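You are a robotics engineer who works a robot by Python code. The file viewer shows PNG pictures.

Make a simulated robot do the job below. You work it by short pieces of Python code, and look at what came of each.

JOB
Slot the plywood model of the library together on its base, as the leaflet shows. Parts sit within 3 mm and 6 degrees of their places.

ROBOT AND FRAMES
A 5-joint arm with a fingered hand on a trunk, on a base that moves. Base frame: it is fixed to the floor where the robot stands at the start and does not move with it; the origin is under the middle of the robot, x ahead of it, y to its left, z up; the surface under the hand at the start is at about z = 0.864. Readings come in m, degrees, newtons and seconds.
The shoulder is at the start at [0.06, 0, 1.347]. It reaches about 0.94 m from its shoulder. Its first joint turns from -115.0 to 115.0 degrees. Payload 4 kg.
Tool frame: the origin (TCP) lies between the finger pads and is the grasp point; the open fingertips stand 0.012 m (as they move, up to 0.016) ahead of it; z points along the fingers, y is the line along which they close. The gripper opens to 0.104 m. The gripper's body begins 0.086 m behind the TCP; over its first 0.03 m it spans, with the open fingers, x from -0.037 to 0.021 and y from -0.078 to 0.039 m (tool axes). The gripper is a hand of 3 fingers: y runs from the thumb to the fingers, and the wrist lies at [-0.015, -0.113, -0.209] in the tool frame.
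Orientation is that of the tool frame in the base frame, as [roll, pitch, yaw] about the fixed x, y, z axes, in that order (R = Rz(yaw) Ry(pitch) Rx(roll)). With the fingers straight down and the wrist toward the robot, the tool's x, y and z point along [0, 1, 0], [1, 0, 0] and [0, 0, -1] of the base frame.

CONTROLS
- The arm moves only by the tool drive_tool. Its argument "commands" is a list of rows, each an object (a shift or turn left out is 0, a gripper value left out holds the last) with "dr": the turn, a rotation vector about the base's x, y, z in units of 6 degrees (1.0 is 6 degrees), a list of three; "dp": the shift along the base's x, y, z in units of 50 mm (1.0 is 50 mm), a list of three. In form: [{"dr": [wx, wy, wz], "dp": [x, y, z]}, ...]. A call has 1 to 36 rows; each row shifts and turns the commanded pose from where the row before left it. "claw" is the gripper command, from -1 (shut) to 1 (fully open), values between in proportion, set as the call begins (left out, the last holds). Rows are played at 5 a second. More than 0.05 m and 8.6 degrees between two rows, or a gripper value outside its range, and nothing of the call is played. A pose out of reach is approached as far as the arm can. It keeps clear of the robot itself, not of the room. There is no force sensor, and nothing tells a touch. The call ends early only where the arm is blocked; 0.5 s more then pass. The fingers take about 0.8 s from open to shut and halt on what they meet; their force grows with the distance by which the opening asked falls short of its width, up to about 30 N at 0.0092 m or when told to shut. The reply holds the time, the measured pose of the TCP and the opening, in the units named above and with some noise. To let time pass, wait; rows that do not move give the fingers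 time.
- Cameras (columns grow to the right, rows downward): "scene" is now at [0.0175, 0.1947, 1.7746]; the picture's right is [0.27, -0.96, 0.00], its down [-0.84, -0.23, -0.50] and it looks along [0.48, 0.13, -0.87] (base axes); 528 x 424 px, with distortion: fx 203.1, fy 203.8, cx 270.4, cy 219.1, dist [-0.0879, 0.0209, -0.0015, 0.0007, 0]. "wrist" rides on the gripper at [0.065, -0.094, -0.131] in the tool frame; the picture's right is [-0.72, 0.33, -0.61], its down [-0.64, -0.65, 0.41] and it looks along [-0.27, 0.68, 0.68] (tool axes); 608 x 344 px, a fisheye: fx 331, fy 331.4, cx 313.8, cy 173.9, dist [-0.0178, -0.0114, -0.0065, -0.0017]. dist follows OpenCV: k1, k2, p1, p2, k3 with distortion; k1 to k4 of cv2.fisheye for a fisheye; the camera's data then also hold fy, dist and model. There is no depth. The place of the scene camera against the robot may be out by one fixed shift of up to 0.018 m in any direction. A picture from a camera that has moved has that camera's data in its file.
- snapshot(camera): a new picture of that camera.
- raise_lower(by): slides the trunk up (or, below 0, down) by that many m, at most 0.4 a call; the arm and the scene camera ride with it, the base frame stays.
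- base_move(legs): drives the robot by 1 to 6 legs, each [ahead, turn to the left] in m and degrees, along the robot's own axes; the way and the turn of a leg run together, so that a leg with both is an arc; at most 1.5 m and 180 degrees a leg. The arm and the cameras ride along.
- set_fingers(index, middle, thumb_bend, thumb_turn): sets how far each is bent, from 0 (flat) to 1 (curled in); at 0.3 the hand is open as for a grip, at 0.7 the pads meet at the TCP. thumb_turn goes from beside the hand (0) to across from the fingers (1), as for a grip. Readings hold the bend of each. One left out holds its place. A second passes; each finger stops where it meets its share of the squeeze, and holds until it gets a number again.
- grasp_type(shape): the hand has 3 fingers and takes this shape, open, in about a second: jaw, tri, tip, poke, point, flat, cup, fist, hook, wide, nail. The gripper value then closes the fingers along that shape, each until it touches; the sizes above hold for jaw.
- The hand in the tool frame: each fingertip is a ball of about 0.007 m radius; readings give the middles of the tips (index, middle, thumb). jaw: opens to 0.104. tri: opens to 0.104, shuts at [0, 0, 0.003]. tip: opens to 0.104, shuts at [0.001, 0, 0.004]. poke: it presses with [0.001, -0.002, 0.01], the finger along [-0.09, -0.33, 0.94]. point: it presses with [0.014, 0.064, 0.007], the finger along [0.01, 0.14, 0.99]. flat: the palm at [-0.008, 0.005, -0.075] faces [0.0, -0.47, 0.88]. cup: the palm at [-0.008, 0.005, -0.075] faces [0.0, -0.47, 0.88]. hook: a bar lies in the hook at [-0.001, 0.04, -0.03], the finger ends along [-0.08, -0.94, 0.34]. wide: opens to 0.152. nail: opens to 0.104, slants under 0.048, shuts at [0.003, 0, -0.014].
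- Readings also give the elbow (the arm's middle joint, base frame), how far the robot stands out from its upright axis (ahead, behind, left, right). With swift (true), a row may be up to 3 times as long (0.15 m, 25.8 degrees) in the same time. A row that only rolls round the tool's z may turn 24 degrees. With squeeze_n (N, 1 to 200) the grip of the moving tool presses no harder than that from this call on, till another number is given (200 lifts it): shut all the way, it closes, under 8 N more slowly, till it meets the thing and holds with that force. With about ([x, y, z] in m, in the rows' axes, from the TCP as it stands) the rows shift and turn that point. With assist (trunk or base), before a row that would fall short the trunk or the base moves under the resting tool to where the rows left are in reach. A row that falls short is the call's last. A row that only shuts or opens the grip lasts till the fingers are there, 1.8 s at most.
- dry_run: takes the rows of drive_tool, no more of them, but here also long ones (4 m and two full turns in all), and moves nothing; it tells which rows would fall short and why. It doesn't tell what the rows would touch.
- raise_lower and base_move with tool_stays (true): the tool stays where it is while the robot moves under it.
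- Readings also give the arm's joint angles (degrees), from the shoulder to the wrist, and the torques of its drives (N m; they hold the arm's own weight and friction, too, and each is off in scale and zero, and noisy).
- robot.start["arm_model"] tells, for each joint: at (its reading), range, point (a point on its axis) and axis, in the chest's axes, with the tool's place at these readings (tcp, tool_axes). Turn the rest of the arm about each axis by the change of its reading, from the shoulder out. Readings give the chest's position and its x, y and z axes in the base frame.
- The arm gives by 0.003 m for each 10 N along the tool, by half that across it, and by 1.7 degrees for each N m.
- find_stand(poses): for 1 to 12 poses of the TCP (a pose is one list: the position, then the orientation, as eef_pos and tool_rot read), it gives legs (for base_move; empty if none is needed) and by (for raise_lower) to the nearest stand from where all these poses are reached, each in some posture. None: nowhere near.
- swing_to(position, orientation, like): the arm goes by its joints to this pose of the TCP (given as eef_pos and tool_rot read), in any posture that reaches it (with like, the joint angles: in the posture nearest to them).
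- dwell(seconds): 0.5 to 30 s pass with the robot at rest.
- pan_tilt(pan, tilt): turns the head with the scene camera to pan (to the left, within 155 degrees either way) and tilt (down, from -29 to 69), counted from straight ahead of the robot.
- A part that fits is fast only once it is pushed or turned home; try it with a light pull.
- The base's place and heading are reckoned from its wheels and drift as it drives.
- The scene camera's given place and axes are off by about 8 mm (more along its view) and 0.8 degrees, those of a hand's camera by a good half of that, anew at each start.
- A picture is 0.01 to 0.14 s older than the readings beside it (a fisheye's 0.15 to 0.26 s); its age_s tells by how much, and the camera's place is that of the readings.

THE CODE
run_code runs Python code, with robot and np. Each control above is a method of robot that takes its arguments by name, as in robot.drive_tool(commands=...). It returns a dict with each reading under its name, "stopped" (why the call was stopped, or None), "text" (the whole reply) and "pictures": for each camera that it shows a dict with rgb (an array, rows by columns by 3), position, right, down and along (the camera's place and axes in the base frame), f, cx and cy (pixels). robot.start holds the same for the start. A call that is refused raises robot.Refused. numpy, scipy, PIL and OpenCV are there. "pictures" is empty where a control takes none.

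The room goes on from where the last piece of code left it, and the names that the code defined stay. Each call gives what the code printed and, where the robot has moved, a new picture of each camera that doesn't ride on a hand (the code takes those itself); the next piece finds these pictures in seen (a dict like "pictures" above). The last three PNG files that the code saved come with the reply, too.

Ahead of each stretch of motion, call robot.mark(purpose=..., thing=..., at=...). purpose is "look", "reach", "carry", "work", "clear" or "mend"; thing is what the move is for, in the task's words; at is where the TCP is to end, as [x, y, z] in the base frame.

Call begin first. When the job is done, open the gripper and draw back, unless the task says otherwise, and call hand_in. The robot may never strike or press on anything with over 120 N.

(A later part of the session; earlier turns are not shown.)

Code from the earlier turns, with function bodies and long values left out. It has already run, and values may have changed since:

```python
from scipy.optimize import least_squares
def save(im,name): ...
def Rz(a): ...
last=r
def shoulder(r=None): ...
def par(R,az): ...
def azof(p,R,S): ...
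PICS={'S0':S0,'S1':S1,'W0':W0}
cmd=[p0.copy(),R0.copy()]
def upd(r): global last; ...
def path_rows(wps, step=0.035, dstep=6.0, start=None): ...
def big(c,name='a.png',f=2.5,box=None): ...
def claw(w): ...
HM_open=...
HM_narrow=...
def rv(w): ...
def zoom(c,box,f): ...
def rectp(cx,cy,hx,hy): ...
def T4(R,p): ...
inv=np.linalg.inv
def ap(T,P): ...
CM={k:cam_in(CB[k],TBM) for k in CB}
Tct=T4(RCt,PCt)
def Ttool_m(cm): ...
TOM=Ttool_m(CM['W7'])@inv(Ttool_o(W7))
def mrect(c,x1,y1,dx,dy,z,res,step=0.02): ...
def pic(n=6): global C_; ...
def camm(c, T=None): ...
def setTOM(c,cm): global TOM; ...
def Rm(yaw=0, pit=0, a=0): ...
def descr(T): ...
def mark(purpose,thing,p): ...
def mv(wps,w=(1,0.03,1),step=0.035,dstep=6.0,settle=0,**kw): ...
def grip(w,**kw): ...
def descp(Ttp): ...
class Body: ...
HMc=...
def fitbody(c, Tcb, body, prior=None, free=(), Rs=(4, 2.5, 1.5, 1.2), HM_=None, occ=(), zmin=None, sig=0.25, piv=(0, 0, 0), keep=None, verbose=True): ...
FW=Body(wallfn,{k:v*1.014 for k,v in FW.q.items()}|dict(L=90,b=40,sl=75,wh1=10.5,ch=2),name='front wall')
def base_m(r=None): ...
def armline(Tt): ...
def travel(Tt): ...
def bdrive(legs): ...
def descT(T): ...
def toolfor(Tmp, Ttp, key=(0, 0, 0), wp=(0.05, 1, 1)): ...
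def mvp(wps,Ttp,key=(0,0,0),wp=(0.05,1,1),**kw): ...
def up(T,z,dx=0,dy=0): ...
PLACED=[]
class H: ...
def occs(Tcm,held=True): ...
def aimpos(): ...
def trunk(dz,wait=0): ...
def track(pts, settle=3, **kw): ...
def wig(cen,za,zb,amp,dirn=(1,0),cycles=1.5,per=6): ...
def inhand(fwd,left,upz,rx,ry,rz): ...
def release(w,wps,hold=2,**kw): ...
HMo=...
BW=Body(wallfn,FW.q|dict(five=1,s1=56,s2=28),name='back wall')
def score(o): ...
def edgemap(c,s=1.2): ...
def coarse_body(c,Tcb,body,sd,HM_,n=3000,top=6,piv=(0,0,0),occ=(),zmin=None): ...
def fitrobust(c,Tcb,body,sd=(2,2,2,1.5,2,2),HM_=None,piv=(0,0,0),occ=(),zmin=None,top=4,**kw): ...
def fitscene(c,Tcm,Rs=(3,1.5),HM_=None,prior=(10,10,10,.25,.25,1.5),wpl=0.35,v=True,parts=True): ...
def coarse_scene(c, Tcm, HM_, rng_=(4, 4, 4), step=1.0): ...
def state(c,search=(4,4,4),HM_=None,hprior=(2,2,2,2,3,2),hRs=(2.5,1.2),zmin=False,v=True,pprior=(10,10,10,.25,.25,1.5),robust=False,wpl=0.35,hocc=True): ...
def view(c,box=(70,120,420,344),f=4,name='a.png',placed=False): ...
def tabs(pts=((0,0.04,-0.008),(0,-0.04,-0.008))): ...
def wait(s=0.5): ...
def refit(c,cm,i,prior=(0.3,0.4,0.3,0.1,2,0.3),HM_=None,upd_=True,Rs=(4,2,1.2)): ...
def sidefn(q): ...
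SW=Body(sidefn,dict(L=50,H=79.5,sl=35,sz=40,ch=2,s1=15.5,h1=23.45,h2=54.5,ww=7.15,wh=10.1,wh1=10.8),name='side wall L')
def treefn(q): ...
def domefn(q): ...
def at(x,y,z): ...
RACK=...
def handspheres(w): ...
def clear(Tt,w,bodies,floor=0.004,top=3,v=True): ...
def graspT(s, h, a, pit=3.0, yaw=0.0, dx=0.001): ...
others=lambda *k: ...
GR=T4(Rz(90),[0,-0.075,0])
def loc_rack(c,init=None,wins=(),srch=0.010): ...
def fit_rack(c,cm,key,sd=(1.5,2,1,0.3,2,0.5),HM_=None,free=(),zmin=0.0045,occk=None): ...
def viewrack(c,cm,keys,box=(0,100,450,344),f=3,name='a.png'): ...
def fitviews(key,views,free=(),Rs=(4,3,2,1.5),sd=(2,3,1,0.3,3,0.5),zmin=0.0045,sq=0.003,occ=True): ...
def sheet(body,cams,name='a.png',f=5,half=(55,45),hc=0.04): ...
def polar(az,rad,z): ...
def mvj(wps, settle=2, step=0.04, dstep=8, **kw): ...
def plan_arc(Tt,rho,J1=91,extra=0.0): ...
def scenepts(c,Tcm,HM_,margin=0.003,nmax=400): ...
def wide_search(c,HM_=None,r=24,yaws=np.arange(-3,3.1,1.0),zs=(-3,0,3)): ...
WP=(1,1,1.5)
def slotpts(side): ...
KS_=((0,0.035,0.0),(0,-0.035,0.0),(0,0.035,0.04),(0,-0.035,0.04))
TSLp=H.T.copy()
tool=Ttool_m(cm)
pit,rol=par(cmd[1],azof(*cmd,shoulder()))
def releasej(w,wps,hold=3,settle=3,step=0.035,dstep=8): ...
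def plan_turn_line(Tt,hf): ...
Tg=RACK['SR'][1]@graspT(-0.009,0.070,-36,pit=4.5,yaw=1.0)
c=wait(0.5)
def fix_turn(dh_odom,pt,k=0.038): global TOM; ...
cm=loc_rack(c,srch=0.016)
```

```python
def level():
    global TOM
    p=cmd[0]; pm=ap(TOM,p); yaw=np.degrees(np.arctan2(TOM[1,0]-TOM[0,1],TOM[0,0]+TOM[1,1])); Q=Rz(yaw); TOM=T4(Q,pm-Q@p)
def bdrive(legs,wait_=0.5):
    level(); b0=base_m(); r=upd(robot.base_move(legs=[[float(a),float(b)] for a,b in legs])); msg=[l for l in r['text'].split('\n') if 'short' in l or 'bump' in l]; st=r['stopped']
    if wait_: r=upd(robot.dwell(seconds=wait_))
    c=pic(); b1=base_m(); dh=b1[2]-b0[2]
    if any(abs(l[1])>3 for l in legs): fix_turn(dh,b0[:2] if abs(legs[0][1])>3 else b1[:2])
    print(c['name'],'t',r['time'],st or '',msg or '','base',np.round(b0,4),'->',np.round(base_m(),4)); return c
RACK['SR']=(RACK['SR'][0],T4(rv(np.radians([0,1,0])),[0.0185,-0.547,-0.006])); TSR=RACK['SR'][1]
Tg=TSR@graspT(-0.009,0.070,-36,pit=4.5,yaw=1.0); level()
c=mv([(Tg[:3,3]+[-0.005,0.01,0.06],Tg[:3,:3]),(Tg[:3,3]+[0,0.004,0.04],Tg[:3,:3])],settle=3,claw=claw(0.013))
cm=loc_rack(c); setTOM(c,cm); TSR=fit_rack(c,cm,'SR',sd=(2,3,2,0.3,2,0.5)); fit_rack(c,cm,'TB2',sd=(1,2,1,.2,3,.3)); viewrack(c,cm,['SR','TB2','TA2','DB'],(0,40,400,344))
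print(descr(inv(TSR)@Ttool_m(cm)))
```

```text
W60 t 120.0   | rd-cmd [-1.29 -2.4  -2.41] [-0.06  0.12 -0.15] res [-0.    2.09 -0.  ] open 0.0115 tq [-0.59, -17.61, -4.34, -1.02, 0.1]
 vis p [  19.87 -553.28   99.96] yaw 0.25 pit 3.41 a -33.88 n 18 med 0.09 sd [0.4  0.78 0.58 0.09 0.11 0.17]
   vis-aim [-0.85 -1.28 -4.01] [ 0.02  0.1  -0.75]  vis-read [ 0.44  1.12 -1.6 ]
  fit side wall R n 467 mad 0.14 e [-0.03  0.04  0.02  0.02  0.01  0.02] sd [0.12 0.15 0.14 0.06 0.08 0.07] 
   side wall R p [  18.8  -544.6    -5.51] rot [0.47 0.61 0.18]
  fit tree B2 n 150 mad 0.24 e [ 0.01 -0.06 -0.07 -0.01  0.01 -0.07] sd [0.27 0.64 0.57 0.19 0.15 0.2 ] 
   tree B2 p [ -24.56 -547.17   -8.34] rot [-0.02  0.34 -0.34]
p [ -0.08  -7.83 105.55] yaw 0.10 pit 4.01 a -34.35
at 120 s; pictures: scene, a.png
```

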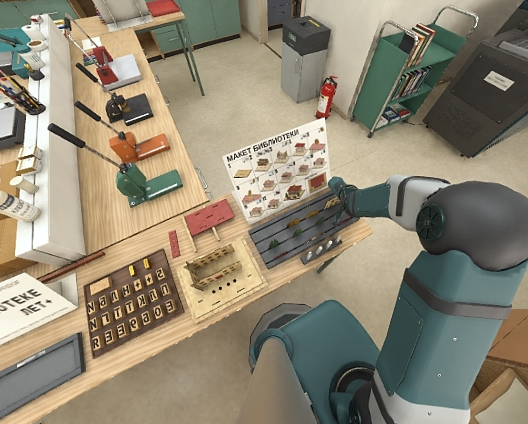

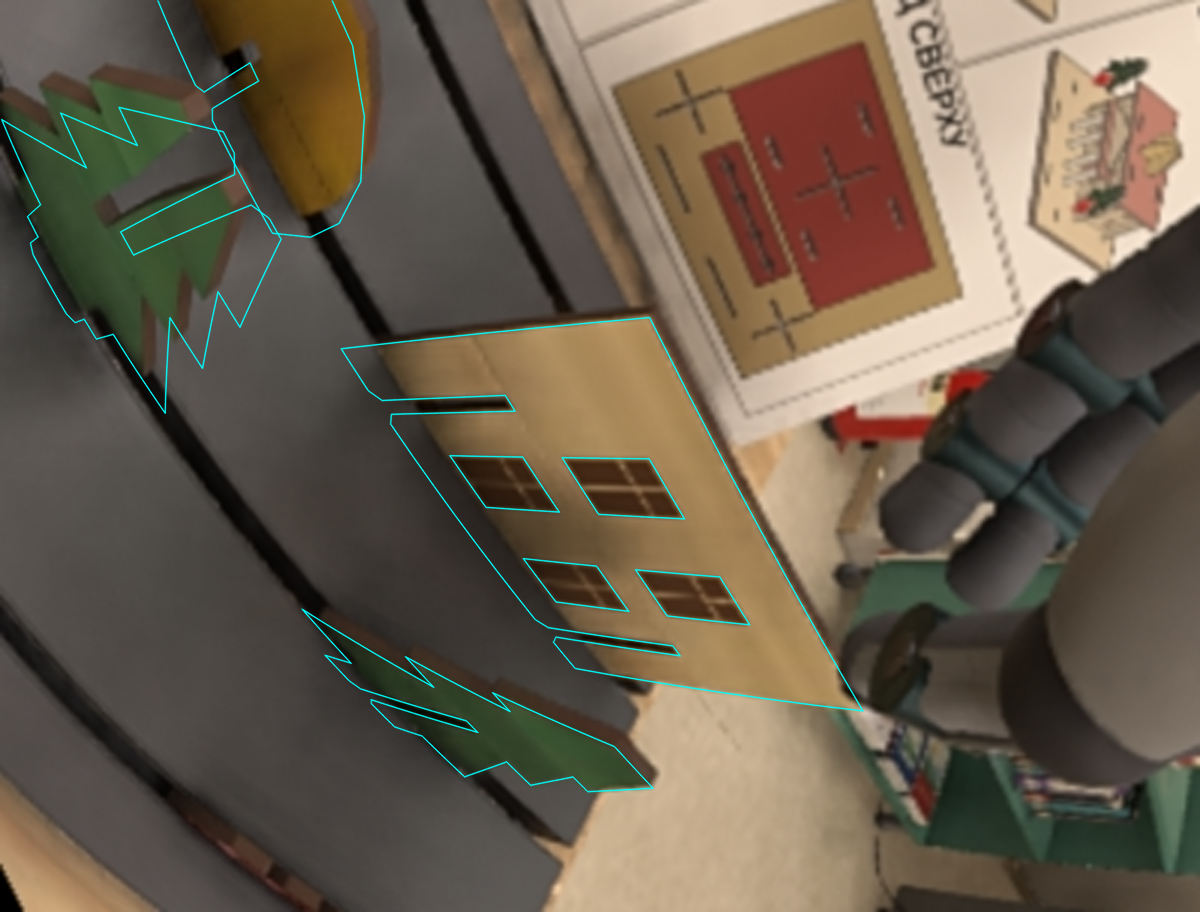

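```python
RACK['TA2']=(RACK['TA2'][0],at(-0.0245,-0.4415,0.0005)); RACK['DB']=(RACK['DB'][0],at(0.020,-0.436,-0.0073))
G=graspT(-0.009,0.070,-34.3,pit=4.5,yaw=0.8); Tg=TSR@G
if clear(Tg,0.012,others('SR'))>1:
    c=mv([(Tg[:3,3]+[0,0,0.018],Tg[:3,:3]),(Tg[:3,3],Tg[:3,:3],0.01)],step=0.02,settle=3)
    cm=loc_rack(c); setTOM(c,cm); TSR=fit_rack(c,cm,'SR'); G=inv(TSR)@Ttool_m(cm); print('tool in part',descr(G))
    if abs(G[0,3]-0.001)<0.004 and abs(G[2,3]-0.0695)<0.003:
        c=grip(None,n=2); tool=Ttool_m(camm(c)); H.body=RACK['SR'][0]; H.goal=GR
        mark('carry','side wall',(GR@G)[:3,3]); pit,rol=par(cmd[1],azof(*cmd,shoulder()))
        c=mvj([(tool[:3,3]+[0,0,0.022],pit,rol,0.011),(tool[:3,3]+[0,0,0.10],pit,rol),(polar(-26,0.56,0.185),pit,rol),(polar(-12,0.51,0.185),pit,rol),(polar(0,0.49,0.185),pit,rol)],settle=3)
        H.Tcb=fitrobust(c,G@Tct,H.body,sd=(2,2,2,2,3,3),piv=SW.piv)[0]; H.Ttp=Tct@inv(H.Tcb); print('tool in part',descr(inv(H.Ttp)))
        Tt=GR@inv(H.Ttp); clear(Tt,0.003,PLACED); level()
        for rho in (0.58,0.6,0.62): plan_arc(Tt,rho)
big(c,'a.png',1.5)
```

```text
clear [(8.9, 'tree B2', 'thumb'), (47.7, 'floor', 'index'), (63.2, 'tree A2', 'camera')]
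W61 t 121.3   | rd-cmd [0.05 3.09 1.57] [ 0.18 -0.07 -0.21] res [ 0.   -1.33  0.  ] open 0.0115 tq [-0.4, -17.99, -4.13, -0.91, 0.07]
 vis p [  20.07 -552.4    65.33] yaw 0.77 pit 4.02 a -34.92 n 17 med 0.13 sd [0.42 0.79 0.57 0.1  0.11 0.18]
   vis-aim [-0.5   1.76  0.93] [ 0.23 -0.12 -0.15]  vis-read [-0.55 -1.32 -0.64]
  fit side wall R n 424 mad 0.20 e [-0.02  0.02  0.03 -0.01 -0.01  0.01] sd [0.13 0.15 0.14 0.06 0.09 0.09] 
   side wall R p [  18.34 -544.52   -5.43] rot [0.18 0.54 0.27]
tool in part p [ 1.02 -7.67 70.8 ] yaw 0.52 pit 4.56 a -35.10
W62 t 122.6  open 0.0 [[0.0063, 0.005, 0.0034], [-0.0081, 0.0046, 0.0024], [-0.0006, -0.0073, 0.0019]] [0.71, 0.71, 0.7, 1.0] tq [-0.51, -17.47, -4.1, -0.94, 0.06]
W63 t 126.2   open 0.0 J [-91.9, 15.6, 137.2, -25.0, -46.5]
  fit side wall R n 665 mad 0.18 e [ 0. -0. -0. -0.  0. -0.] sd [0.09 0.05 0.07 0.03 0.06 0.05] 
tool in part p [ 1.74 -8.03 70.53] yaw 10.51 pit 3.49 a -33.51
  clear [(5.2, 'front wall', 'index'), (9.4, 'back wall', 'middle'), (53.4, 'floor', 'index')]
az 66.0 base target [-0.361 -0.719] heading -25.0 legs [[0.396, 0.0], [0.235, 65.311]]
az 66.0 base target [-0.369 -0.737] heading -25.0 legs [[0.427, 0.0], [0.219, 65.311]]
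az 66.0 base target [-0.377 -0.755] heading -25.0 legs [[0.458, 0.0], [0.204, 65.311]]
at 126 s; pictures: scene, a.png
```

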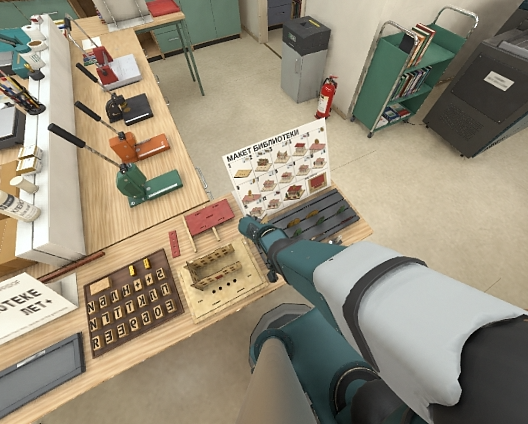

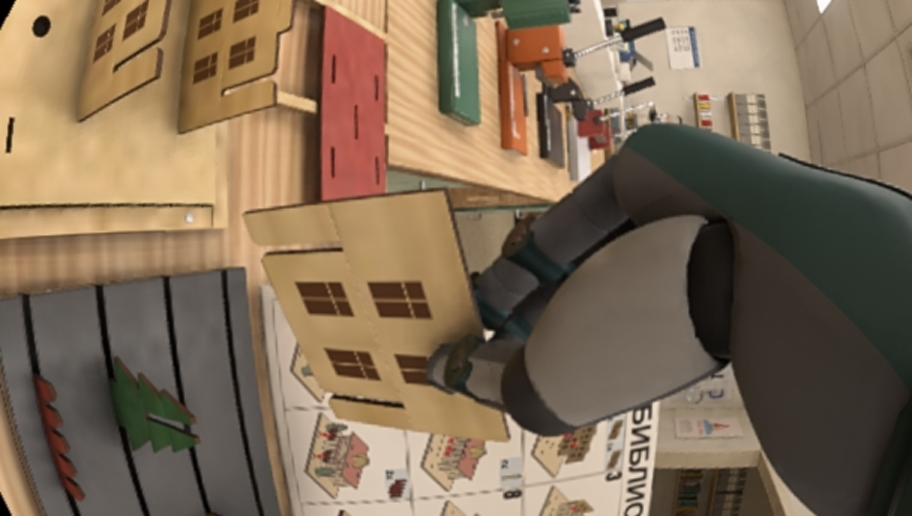

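```python
print(last['fingertips'],last['bend'],descp(H.Ttp))
print('tips in part',(ap(inv(H.Ttp),np.array(last['fingertips']))*1e3).round(1).tolist())
print('before',(ap(G,np.array(PICS['W62']['r']['fingertips']))*1e3).round(1).tolist())
ims=[zoom(PICS[k],(250,130,400,290),3) for k in ('W62','W63','W46')]; save(np.hstack(ims),'a.png')
T62=fitrobust(PICS['W62'],G@Tct,H.body,sd=(2,2,2,2,3,3),piv=SW.piv,zmin=0.012)[0]; print(descr(T62@inv(Tct)))
```

```text
[[0.0062, 0.0065, 0.0045], [-0.0126, 0.0034, 0.0024], [0.0015, -0.0056, 0.002]] [0.7, 0.71, 0.7, 1.0] in hand (fwd,left,up) [ -4.54  45.7  -54.15] rot xyz [33.09  6.45 -9.19]
tips in part [[8.1, -4.1, 63.8], [6.9, -19.1, 75.7], [-3.6, -8.9, 67.7]]
before [[6.5, -4.4, 64.8], [5.5, -15.6, 73.8], [-6.1, -9.3, 69.0]]
  fit side wall R n 478 mad 0.19 e [-0.01  0.01  0.    0.01 -0.    0.  ] sd [0.14 0.15 0.13 0.06 0.08 0.08] 
p [ 2.89 -8.36 69.75] yaw 0.49 pit 3.36 a -34.59
at 126 s; pictures: a.png
```

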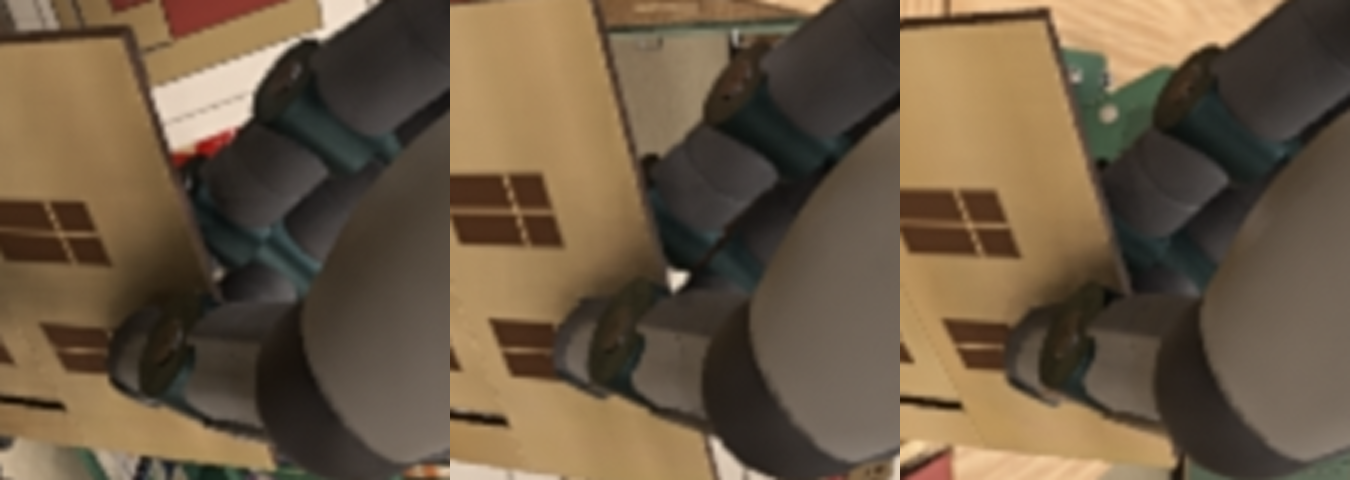

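```python
c=wait(1.5); H.Tcb=fitbody(c,H.Tcb,H.body,Rs=(3,2,1.2),piv=SW.piv)[0]; H.Ttp=Tct@inv(H.Tcb); print('tool in part',descr(inv(H.Ttp)),last['fingertips'],last['bend'])
```

```text
W64 t 127.7 tq [-0.45, -11.11, -4.71, -0.95, 0.07]
  fit side wall R n 667 mad 0.19 e [-0.18 -0.12  0.11 -0.05  0.26  0.36] sd [0.09 0.05 0.07 0.03 0.06 0.05] 
tool in part p [ 1.82 -7.92 70.42] yaw 10.15 pit 3.76 a -33.51 [[0.0062, 0.0065, 0.0045], [-0.0126, 0.0034, 0.0024], [0.0009, -0.0058, 0.0014]] [0.7, 0.71, 0.7, 1.0]
at 128 s; pictures: scene
```

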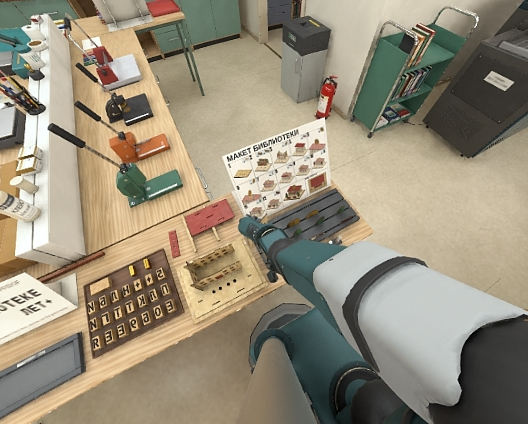

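```python
LEG=np.array([-0.136,-0.597])
def sim(legs):
    x,y,h=base_m(); P=[]
    for s,t in legs:
        for k in range(40): h2=h+t/40; m=np.radians((h+h2)/2); x+=s/40*np.cos(m); y+=s/40*np.sin(m); h=h2; P.append((x,y))
    P=np.array(P); print('  end %.3f %.3f %.1f'%(x,y,h),'leg distance min %.3f end %.3f'%(np.linalg.norm(P-LEG,axis=1).min(),np.linalg.norm(P[-1]-LEG)),'xmin %.3f'%P[:,0].min())
Tt=GR@inv(H.Ttp); level(); print(np.round(base_m(),4))
Tt2=at(0,-0.075,0.04)@T4(Rz(-1.0),[0,0,0])@at(0,0.075,-0.04)@Tt
for rho,J1 in ((0.64,91),(0.65,70),(0.65,55),(0.66,60)): sim(plan_arc(Tt2,rho,J1))
```

```text
[ -0.4776  -0.1346 -90.3114]
az 64.8 base target [-0.4   -0.766] heading -26.2 legs [[0.502, 0.0], [0.16, 64.074]]
  end -0.400 -0.766 -26.2 leg distance min 0.314 end 0.314 xmin -0.480
az 64.8 base target [-0.411 -0.796] heading -5.2 legs [[0.584, 0.0], [0.115, 85.074]]
  end -0.411 -0.796 -5.2 leg distance min 0.339 end 0.339 xmin -0.481
az 64.8 base target [-0.41  -0.811] heading 9.8 legs [[0.617, 0.0], [0.106, 100.074]]
  end -0.410 -0.811 9.8 leg distance min 0.344 end 0.348 xmin -0.481
az 64.8 base target [-0.415 -0.815] heading 4.8 legs [[0.62, 0.0], [0.101, 95.074]]
  end -0.415 -0.815 4.8 leg distance min 0.344 end 0.354 xmin -0.481
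at 128 s; pictures: none, as the robot has not moved
```

```python
def endpose(legs):
    x,y,h=base_m()
    for s,t in legs:
        ch=s*(np.sin(np.radians(t/2))/np.radians(t/2) if abs(t)>1e-6 else 1); m=np.radians(h+t/2); x+=ch*np.cos(m); y+=ch*np.sin(m); h+=t
    return np.array([x,y,h])
def plan2(Tt,rho,J1,t1):
    w,d=armline(Tt); az=np.degrees(np.arctan2(d[1],d[0])); hf=az-J1; bt=w-rho*d-0.06*np.array([np.cos(np.radians(hf)),np.sin(np.radians(hf))]); t2=hf-base_m()[2]-t1
    s=least_squares(lambda x:endpose([[x[0],t1],[x[1],t2]])[:2]-bt,[0.5,0.1]).x; L=[[s[0],t1],[s[1],t2]]; print('az %.1f'%az,np.round(L,3).tolist()); sim(L); return L
L=plan2(Tt2,0.655,68,-7)
c=bdrive(L); print(descr(Ttool_m(camm(c)))); big(c,'a.png',2)
```

```text
az 64.8 [[0.548, -7.0], [0.177, 94.074]]
  end -0.413 -0.802 -3.2 leg distance min 0.345 end 0.345 xmin -0.515
W65 t 135.2   base [ -0.4776  -0.1346 -90.3114] -> [-0.4464 -0.8035 -2.4349]
p [-367.33 -319.81  185.63] yaw 124.91 pit 3.92 a -34.98
at 135 s; pictures: scene, a.png
```

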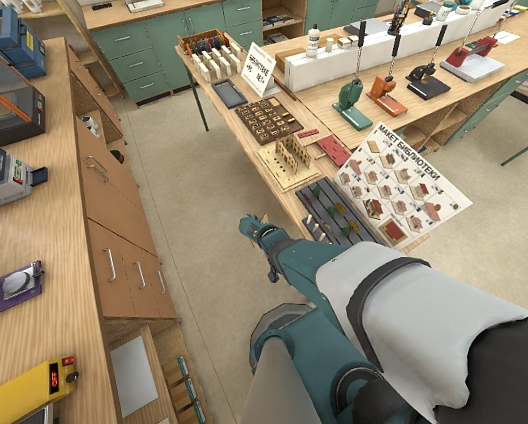

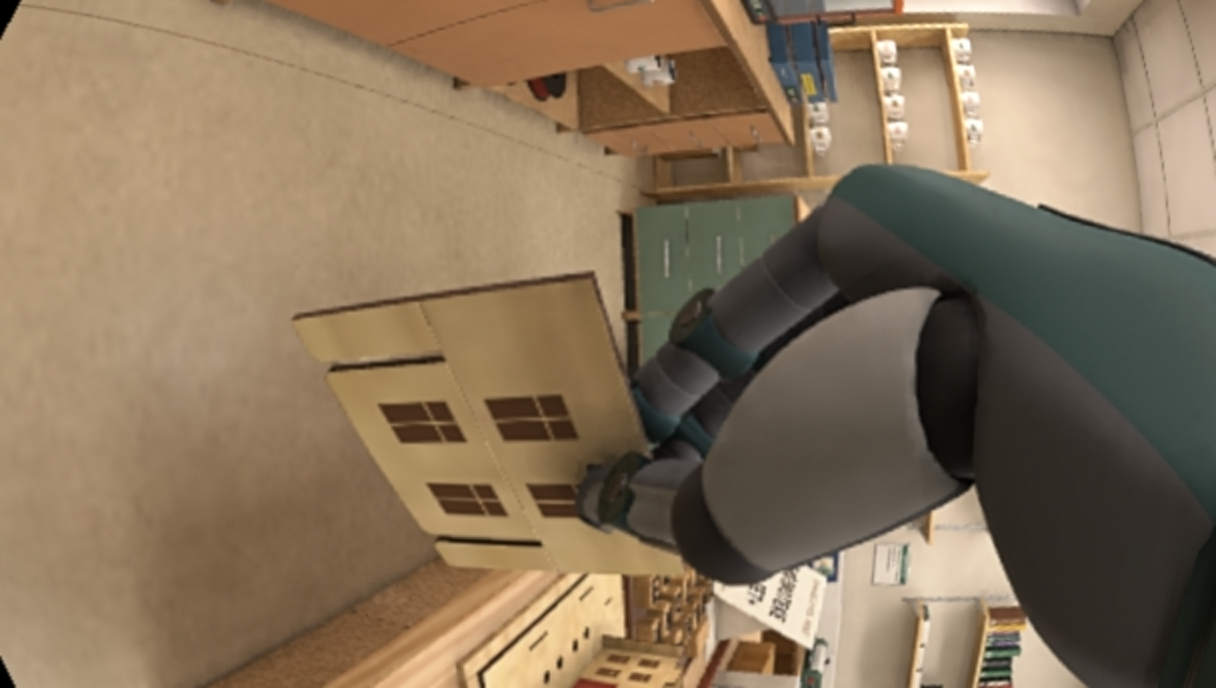

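```python
dh=(-2.4349+90.3114)/(1-0.038); fix_turn(-dh,(-0.4776,-0.1346)); b1=base_m(); fix_turn(dh,b1[:2]); print(np.round(b1,4),np.round(base_m(),4))
def bdrive(legs,wait_=0.5):
    level(); b0=base_m(); r=upd(robot.base_move(legs=[[float(a),float(b)] for a,b in legs])); msg=[l for l in r['text'].split('\n') if 'short' in l or 'bump' in l]; st=r['stopped']
    if wait_: r=upd(robot.dwell(seconds=wait_))
    c=pic(); b1=base_m(); dh=b1[2]-b0[2]; k=int(np.argmax([abs(l[1]) for l in legs]))
    if abs(legs[k][1])>3: fix_turn(dh,b0[:2] if k==0 else b1[:2])
    print(c['name'],'t',r['time'],st or '',msg or '','base',np.round(b0,4),'->',np.round(base_m(),4)); return c
H.Tcb=fitbody(c,H.Tcb,H.body,Rs=(3,2,1.2),piv=SW.piv)[0]; H.Ttp=Tct@inv(H.Tcb); print('tool in part',descr(inv(H.Ttp)))
c=mvp([(up(GR,0.118,-0.015,-0.035),)],H.Ttp,wp=WP,settle=4,step=0.045)
wide_search(c,r=21,yaws=np.arange(-2,2.1,1.0),zs=(-6,-3,0,3,6)); cm=state(c); view(c,(0,60,400,344),3,placed=True); print(toolfor(GR,H.Ttp,wp=WP)[1])
```

```text
[-0.4059 -0.8004  1.0363] [-0.4059 -0.8004 -2.4349]
  fit side wall R n 197 mad 0.37 e [-0.58  2.26 -0.01 -1.08  2.85 -1.84] sd [0.33 0.27 0.21 0.09 0.16 0.15] 
tool in part p [  2.21 -10.31  70.35] yaw 11.95 pit 6.77 a -32.99
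 part turn left [-2.9   1.4  -1.59]
W66 t 137.8   | rd-cmd [1.83 1.86 0.43] [-0.11 -0.19 -0.06] res [ 0. -0. -0.] open 0.0 tq [-0.41, -21.72, -6.92, -1.04, 0.04]
  wide 300 503 -1.0 [ 13.5 -13.5   3. ]
  base [-0.4061 -0.8004 -2.4393] -> [-0.4005 -0.7988 -1.2141]
  fit side wall R n 279 mad 0.35 e [-0.13  0.4  -0.05 -0.13  1.44  1.47] sd [0.27 0.16 0.15 0.07 0.14 0.15] 
  scene plate:193/0.08 front wall:267/0.22 back wall:189/0.16 side wall L:52/0.46 e [-1.   -1.05  1.1  -0.03 -0.06 -0.01] sd [0.05 0.14 0.2  0.09 0.09 0.04]
  tool p [-16.84 -93.57 187.29] yaw 101.76 pit 5.19 a -35.27 vis-aim [-8.66 12.74 -1.42] [0.3  0.36 1.17] vis-read [ 0.2 -0.1 -0.1]
   in hand (fwd,left,up) [ -9.86  47.29 -52.42] rot xyz [32.24 10.97 -7.81]
   PART vs goal p [-24.3  -23.67 116.59] rot [-2.54 -2.65  1.02]
[-1.8546  0.9151 -1.074 ]
at 138 s; pictures: scene, a.png
```

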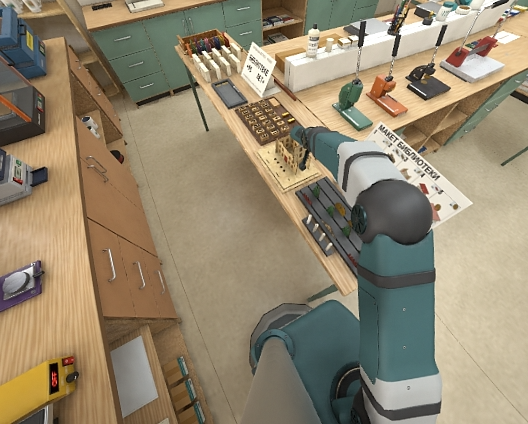

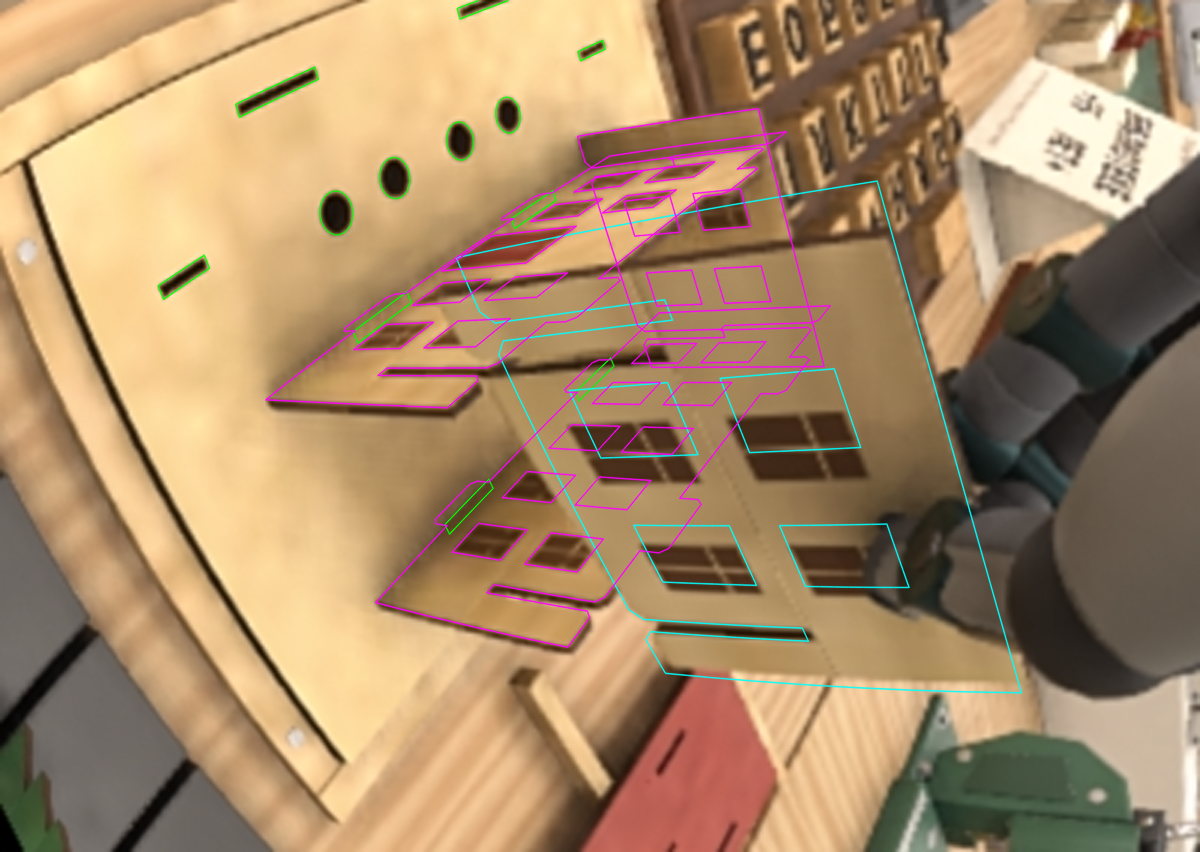

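```python
H.Tcb=fitrobust(c,graspT(-0.008,0.0705,-34.5,pit=5,yaw=1,dx=0.002)@Tct,H.body,sd=(2,2,2,2,3,4),piv=SW.piv)[0]; H.Ttp=Tct@inv(H.Tcb); print('tool in part',descr(inv(H.Ttp)),last['fingertips'],last['bend'])
T65=fitrobust(PICS['W65'],H.Tcb,H.body,sd=(2,2,2,2,3,4),piv=SW.piv)[0]; print(descr(T65@inv(Tct)),PICS['W65']['r']['fingertips'])
cm=state(c,v=False); print(toolfor(GR,H.Ttp,wp=WP)[1]); Tt=GR@inv(H.Ttp); level(); print(np.round(base_m(),4)); travel(Tt)
```

```text
fit side wall R n 624 mad 0.19 e [-0.02  0.02  0.01 -0.   -0.    0.01] sd [0.11 0.09 0.08 0.04 0.06 0.06] 
tool in part p [ 2.46 -7.36 69.51] yaw 2.59 pit 9.60 a -35.01 [[0.0057, 0.004, 0.0024], [-0.012, 0.0056, 0.0036], [-0.0014, -0.007, 0.0019]] [0.71, 0.71, 0.69, 1.0]
  fit side wall R n 633 mad 0.16 e [-0.01  0.01  0.01 -0.   -0.    0.  ] sd [0.11 0.1  0.08 0.04 0.06 0.06] 
p [ 2.43 -7.24 69.67] yaw 2.58 pit 9.63 a -34.93 [[0.0057, 0.004, 0.0024], [-0.012, 0.0056, 0.0036], [-0.0014, -0.007, 0.0019]]
  tool p [-16.84 -93.59 187.25] yaw 101.76 pit 5.20 a -35.27 vis-aim [-8.67 12.72 -1.46] [0.31 0.36 1.17] vis-read [-0. -0. -0.]
   in hand (fwd,left,up) [-13.68  45.23 -51.57] rot xyz [34.7  10.08  0.43]
   PART vs goal p [-22.32 -27.32 118.07] rot [-4.33 -0.81  9.13]
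[ 4.1686 -1.9161  2.5452]
[-0.4014 -0.798  -1.2031]
travel -0.0932 wrist radial 0.671 azimuth 59.48
at 138 s; pictures: none, as the robot has not moved
```

```python
mark('carry','side wall',Tt[:3,3])
c=bdrive([[-0.088,0]])
H.Tcb=fitrobust(c,H.Tcb,H.body,sd=(1,1,1,2,3,4),piv=SW.piv)[0]; H.Ttp=Tct@inv(H.Tcb); print('tool in part',descr(inv(H.Ttp)))
c=mvp([(up(GR,0.108,-0.01,-0.008),),(up(GR,0.094),0.02)],H.Ttp,wp=WP,settle=5); cm=state(c,search=(8,8,6)); view(c,(0,60,400,344),3,placed=True)
```

```text
W67 t 140.0   base [-0.4014 -0.798  -1.2031] -> [-0.4897 -0.7973 -1.264 ]
  fit side wall R n 638 mad 0.18 e [-0.02  0.01  0.01 -0.   -0.01  0.01] sd [0.1  0.08 0.08 0.04 0.06 0.05] 
tool in part p [ 2.72 -7.89 69.7 ] yaw 2.98 pit 8.95 a -34.99
 part turn left [ 0.1  -0.06  0.06]
W68 t 141.9   | rd-cmd [ 3.46  0.6  -1.51] [ 0.01  0.05 -0.29] res [-0. -0. -0.] open 0.0 tq [-0.29, -24.15, -7.48, -1.02, 0.08]
  fit side wall R n 634 mad 0.20 e [ 0.32 -0.24 -0.2  -0.03 -0.09 -0.2 ] sd [0.1  0.09 0.08 0.04 0.06 0.05] 
  scene plate:216/0.08 front wall:522/0.18 back wall:230/0.17 side wall L:151/0.31 e [-0.75 -1.74  1.38 -0.41 -0.38 -0.09] sd [0.04 0.09 0.13 0.06 0.06 0.03]
  tool p [  9.43 -71.16 163.24] yaw 92.75 pit 9.44 a -34.47 vis-aim [ 1.42  1.19 -0.45] [ 0.41  0.43 -0.21] vis-read [-2.   0.6  1.1]
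   in hand (fwd,left,up) [-12.75  45.76 -51.89] rot xyz [34.63  9.54 -0.37]
   PART vs goal p [ 1.15  2.13 93.39] rot [ 0.56  0.5  -0.34]
at 142 s; pictures: scene, a.png
```

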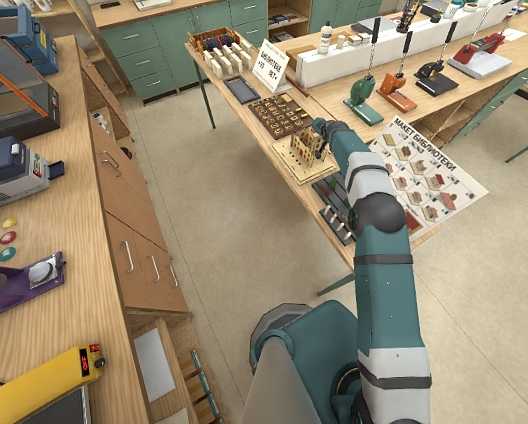

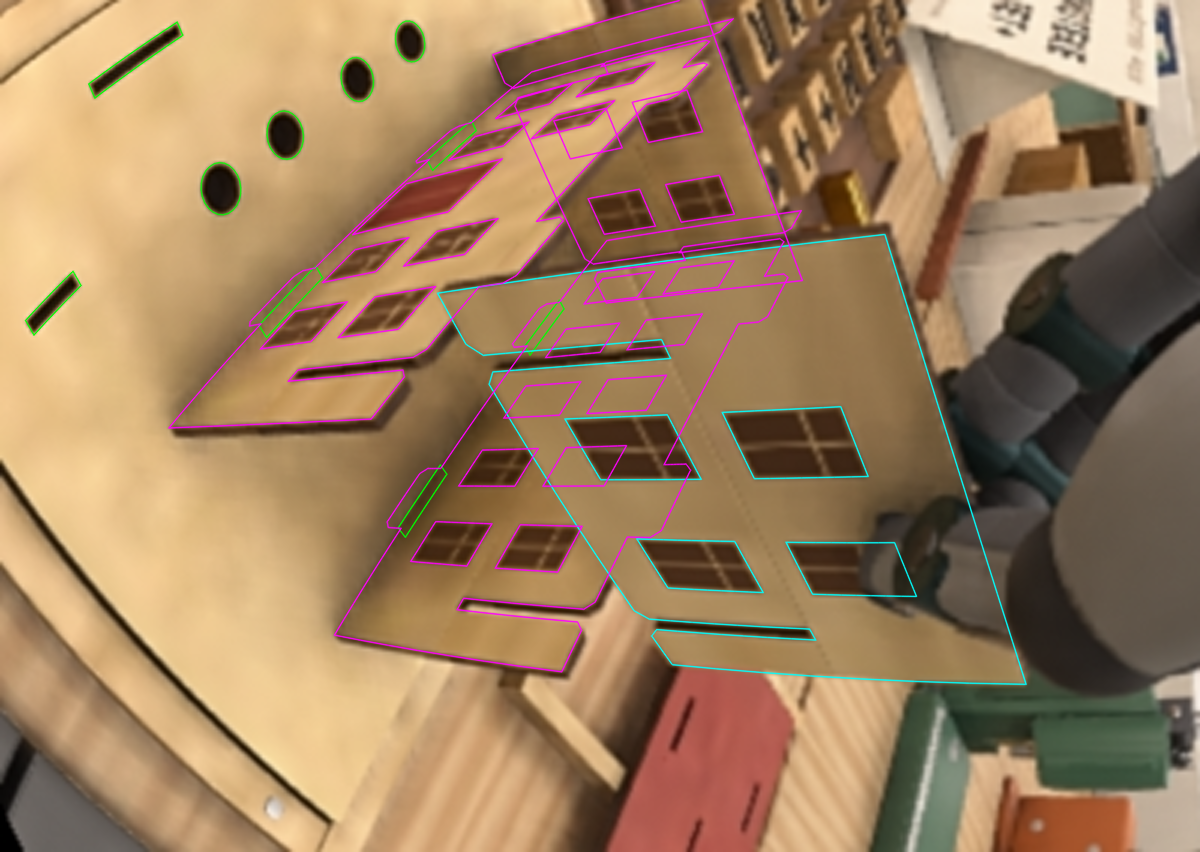

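```python
sp=slotpts(-1); GR2=T4(Rz(np.degrees(np.arctan2(sp[1,1]-sp[0,1],sp[1,0]-sp[0,0]))+90),[*sp.mean(0)[:2],0]); H.goal=GR2; print(descT(GR2))
mark('work','side wall',(GR2@inv(H.Ttp))[:3,3])
c=mvp([(up(GR2,0.084,0.0003,0.0005),0.006)],H.Ttp,wp=WP,settle=4); cm=state(c,v=False); e=tabs(KS_)
```

```text
p [  0.24 -75.21   0.  ] rot [ 0.    0.   90.02]
 part turn left [ 0.17 -0.1   0.11]
W69 t 143.2   | rd-cmd [-1.06  1.54  1.45] [ 0.22 -0.05  0.07] res [-0. -0.  0.] open 0.0 tq [-0.35, -23.88, -7.56, -1.0, 0.08]
  tool p [  8.29 -72.58 155.  ] yaw 93.26 pit 9.14 a -34.95 vis-aim [-0.1  -0.2   1.13] [ 0.17 -0.15 -0.04] vis-read [ 1.  -1.7 -0.3]
   in hand (fwd,left,up) [-12.77  45.75 -51.77] rot xyz [34.58  9.44 -0.34]
   PART vs goal p [ 0.3   0.48 85.21] rot [ 0.37 -0.03  0.11]
   keys [[0.3, 0.41, 85.19], [0.3, 0.55, 85.22], [0.29, 0.16, 85.19], [0.29, 0.3, 85.22]]
at 143 s; pictures: scene
```

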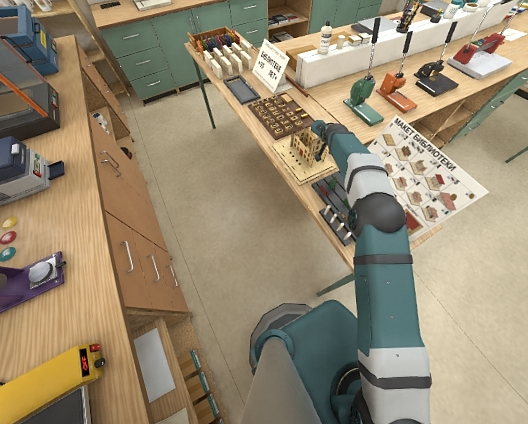

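```python
def tq(): return np.array([last['joint torques'][i] for i in (0,1,3,5,6)])
def sink(steps,lim=0.45):
    t0=tq()
    for d in steps:
        r=upd(robot.raise_lower(by=float(d*1e-3))); print('  trunk',d,'t',r['time'],'dtq',(tq()-t0).round(2),r['stopped'] or '')
        if tq()[3]-t0[3]>lim: break
    return wait(0.5)
c=sink([-12,-29,-14]); cm=state(c,v=False,search=(5,5,6)); e=tabs(KS_)
```

```text
trunk -12 t 144.0 dtq [-0.09  0.51 -0.16 -0.02  0.03] 
  trunk -29 t 145.0 dtq [-0.02  0.53  0.25 -0.08 -0.04] 
  trunk -14 t 145.8 dtq [-0.2   0.56 -0.43 -0.12  0.02] 
W70 t 146.3 tq [-0.59, -23.84, -7.61, -1.08, 0.1]
  tool p [  7.67 -72.68  99.98] yaw 93.24 pit 9.10 a -34.99  vis-read [ 0.6  0.8 -0.5]
   in hand (fwd,left,up) [-13.66  45.99 -51.09] rot xyz [34.85  9.75  0.17]
   PART vs goal p [-0.8  -0.64 30.45] rot [-0.12  0.16  0.51]
   keys [[-0.8, -0.95, 30.55], [-0.8, -0.33, 30.35], [-0.68, -0.87, 30.55], [-0.69, -0.25, 30.35]]
at 146 s; pictures: scene
```

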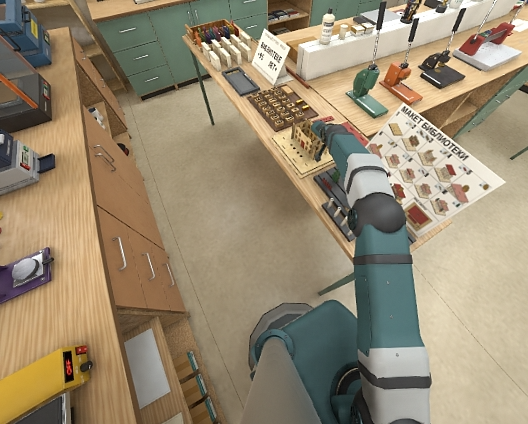

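```python
clear(up(Ttool_m(cm),-0.030),0.003,PLACED); clear(up(Ttool_m(cm),-0.030),0.014,PLACED)
c=sink([-24,-8.5]); cm=state(c,v=False,search=(5,5,6),zmin=True); e=tabs(KS_)
```

```text
clear [(7.8, 'front wall', 'index'), (8.5, 'back wall', 'middle'), (53.8, 'floor', 'index')]
  clear [(8.1, 'front wall', 'index'), (8.8, 'back wall', 'middle'), (53.6, 'floor', 'thumb')]
  trunk -24 t 147.2 dtq [-0.12  0.35 -0.46 -0.02 -0.03] 
  trunk -8.5 t 147.9 dtq [-0.5   4.5   2.07  0.81  0.09] 
W71 t 148.5 tq [-0.96, -19.61, -5.2, -0.27, 0.18]
  tool p [  7.74 -72.65  70.76] yaw 93.25 pit 9.19 a -35.27  vis-read [-1.1  0.6  1.2]
   in hand (fwd,left,up) [-13.22  45.85 -51.04] rot xyz [35.04  9.77 -0.3 ]
   PART vs goal p [-0.32 -0.06  1.37] rot [0.11 0.11 0.04]
   keys [[-0.32, -0.08, 1.44], [-0.32, -0.03, 1.31], [-0.24, -0.16, 1.44], [-0.24, -0.11, 1.31]]
at 148 s; pictures: scene
```

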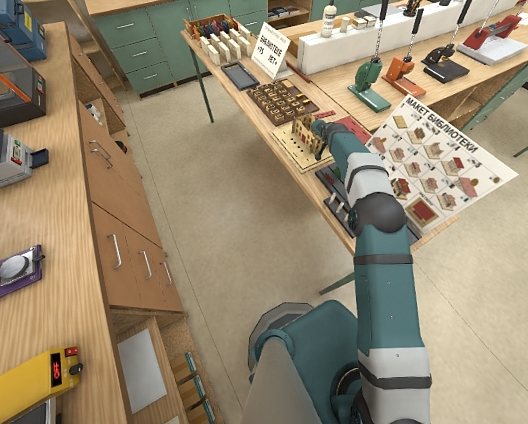

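```python
TSRp=H.T.copy(); tool=Ttool_m(cm); pit,rol=par(cmd[1],azof(*cmd,shoulder()))
mark('clear','side wall',tool[:3,3]+[-0.03,-0.06,0.09])
c=releasej(0.016,[(tool[:3,3]+[0,0,0.035],pit,rol,0.018),(tool[:3,3]+[-0.02,-0.04,0.085],pit,rol)],hold=2,settle=3)
PLACED.append((H.body,TSRp)); RACK.pop('SR'); H.body=None
cm=state(c,HM_=HMo,search=(8,8,8))
for i in range(4): refit(c,cm,i,prior=(0.5,0.5,0.7,1,1,0.5),upd_=(i==3))
print(last['trunk travel left (down, up)'],ap(TOM,shoulder())); big(c,'a.png',2)
```

```text
W72 t 151.0   open 0.0184
  scene plate:193/0.11 front wall:419/0.21 back wall:320/0.22 side wall L:139/0.33 side wall R:322/0.18 e [ 0.11  0.97 -1.6  -0.17 -0.09 -0.02] sd [0.05 0.11 0.13 0.05 0.06 0.03]
  tool p [ -10.3  -111.06  151.85] yaw 93.13 pit 8.92 a -35.21 vis-aim [ 1.96  1.6  -3.91] [-0.27  0.04  0.07] vis-read [ 0.2 -0.4 -0.7]
   front wall p [-35.02  -0.12   0.67] rot [ 0.02  0.18 -0.01] n 412 mad 0.14
   back wall p [34.94  0.04  0.46] rot [ 0.1   0.2  -0.03] n 347 mad 0.16
   side wall L p [ 0.17 74.33  1.05] rot [-0.29  1.04 90.62] n 135 mad 0.23
   side wall R p [ -0.07 -75.51   1.54] rot [ 0.19  0.3  90.03] n 324 mad 0.17
[-0.634, 0.356] [-0.4311 -0.799   0.2434]
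at 151 s; pictures: scene, a.png
```

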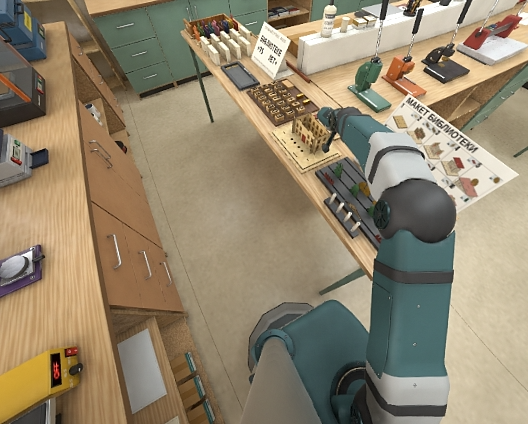

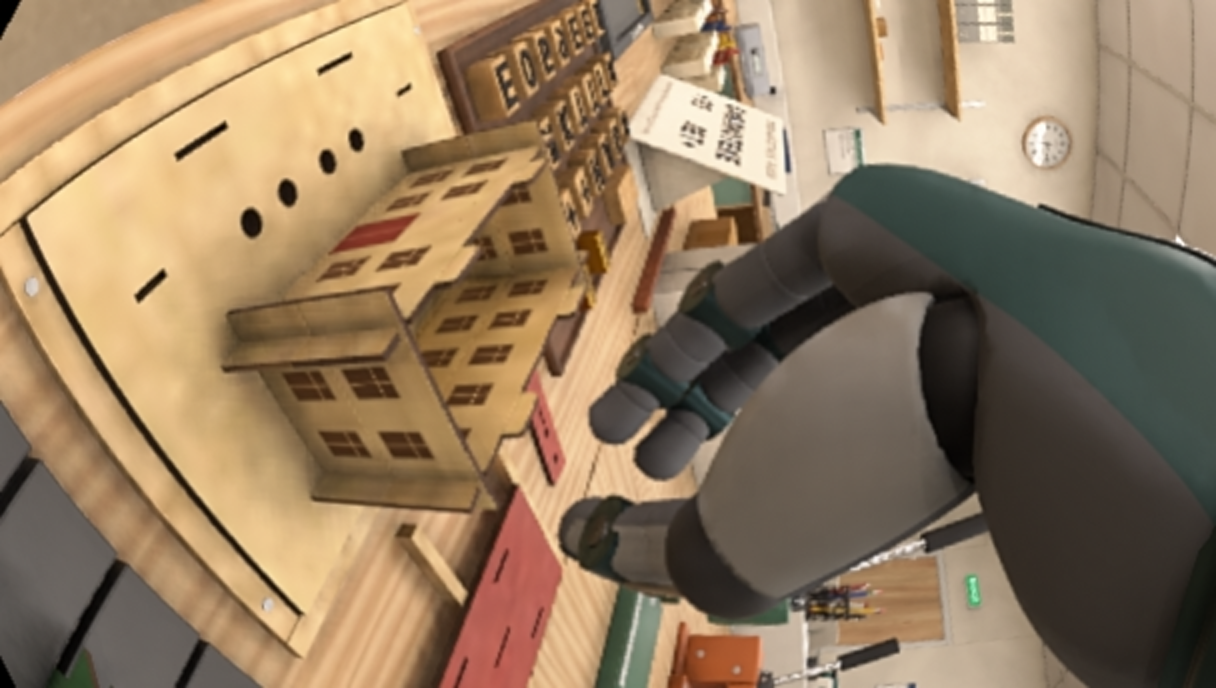

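```python
PLACED[0]=(FW,T4(rv(np.radians([0,0.2,-0.03])),[-0.0350,-0.00015,0.0005])); PLACED[1]=(BW,T4(rv(np.radians([0,0.2,0.0])),[0.03495,-0.0001,0.0004]))
PLACED[2]=(SW,T4(Rz(90),[0.0,0.0748,0.0013]))
RF=np.array([[0,0,1],[0,1,0],[-1,0,0.]])
def rooffn(q): return rectp(0,0,q['L'],q['W']),[rectp(s*q['b'],t*q['a'],q['l'],q['w']) for s in(1,-1) for t in (1,-1)]+[rectp(0,0,q['lc'],q['w'])]
ROOF=Body(rooffn,dict(L=95,W=50,b=40,a=35,l=12.5,w=1.88,lc=15.5),name='roof')
RACK['RF']=(ROOF,T4(Rz(-0.4)@RF,[0.2211,-0.0545,0.0035]))
for k in ('W2','W3'):
    pass
cs=fitviews('RF',[('W2',HM_open),('W3',HM_open),('W7',HM_narrow),('W14',HMc)],free=('L','W','a','l','lc','w'),zmin=-1,sd=(2,2,2,0.7,0.7,0.7),occ=False,Rs=(3,2,1.5))
TRF=RACK['RF'][1]; print(descT(T4(TRF[:3,:3]@RF.T,TRF[:3,3])))
save(np.hstack([mrect(CM[k],0.30,0.15,0.22,0.32,0.002,0.00045) for k in ('W2','W14')]),'a.png')
Tg=T4(Rm(-0.3),[0.2211,-0.060,0.002]); mark('reach','roof',Tg[:3,3]); level()
c=mvj([(polar(63,0.66,0.19),pit*0.7,rol*0.7),(polar(75,0.55,0.19),pit*0.3,rol*0.3),(polar(90,0.5,0.18),0,0)],settle=0,step=0.048)
c=bdrive(plan_turn_line(Tg,-90.0)); print(descr(Ttool_m(camm(c)))); big(c,'b.png',2)
```

```text
roof p [221.14 -53.54   3.23] rot [ 0.34 90.31 -0.61] [(337, 0.13), (223, 0.18), (224, 0.14), (224, 0.12)] {'L': 96.2, 'W': 50.2, 'a': 35.1, 'l': 13.1, 'lc': 15.8, 'w': 2.5}
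p [221.14 -53.54   3.23] rot [-0.18  0.31 -0.61]
W73 t 154.5   open 0.0184 J [-90.0, 7.5, 121.3, 14.0, 0.4]
turn -88.7 travel -0.7852 wrist radial 0.599 az -0.3
W74 t 162.9   base [-0.4915 -0.7966 -1.3275] -> [ -0.5115  -0.0145 -89.4596]
p [-13.28 -54.95 178.99] yaw 0.14 pit 0.28 a 0.25
at 163 s; pictures: scene, a.png, b.png
```

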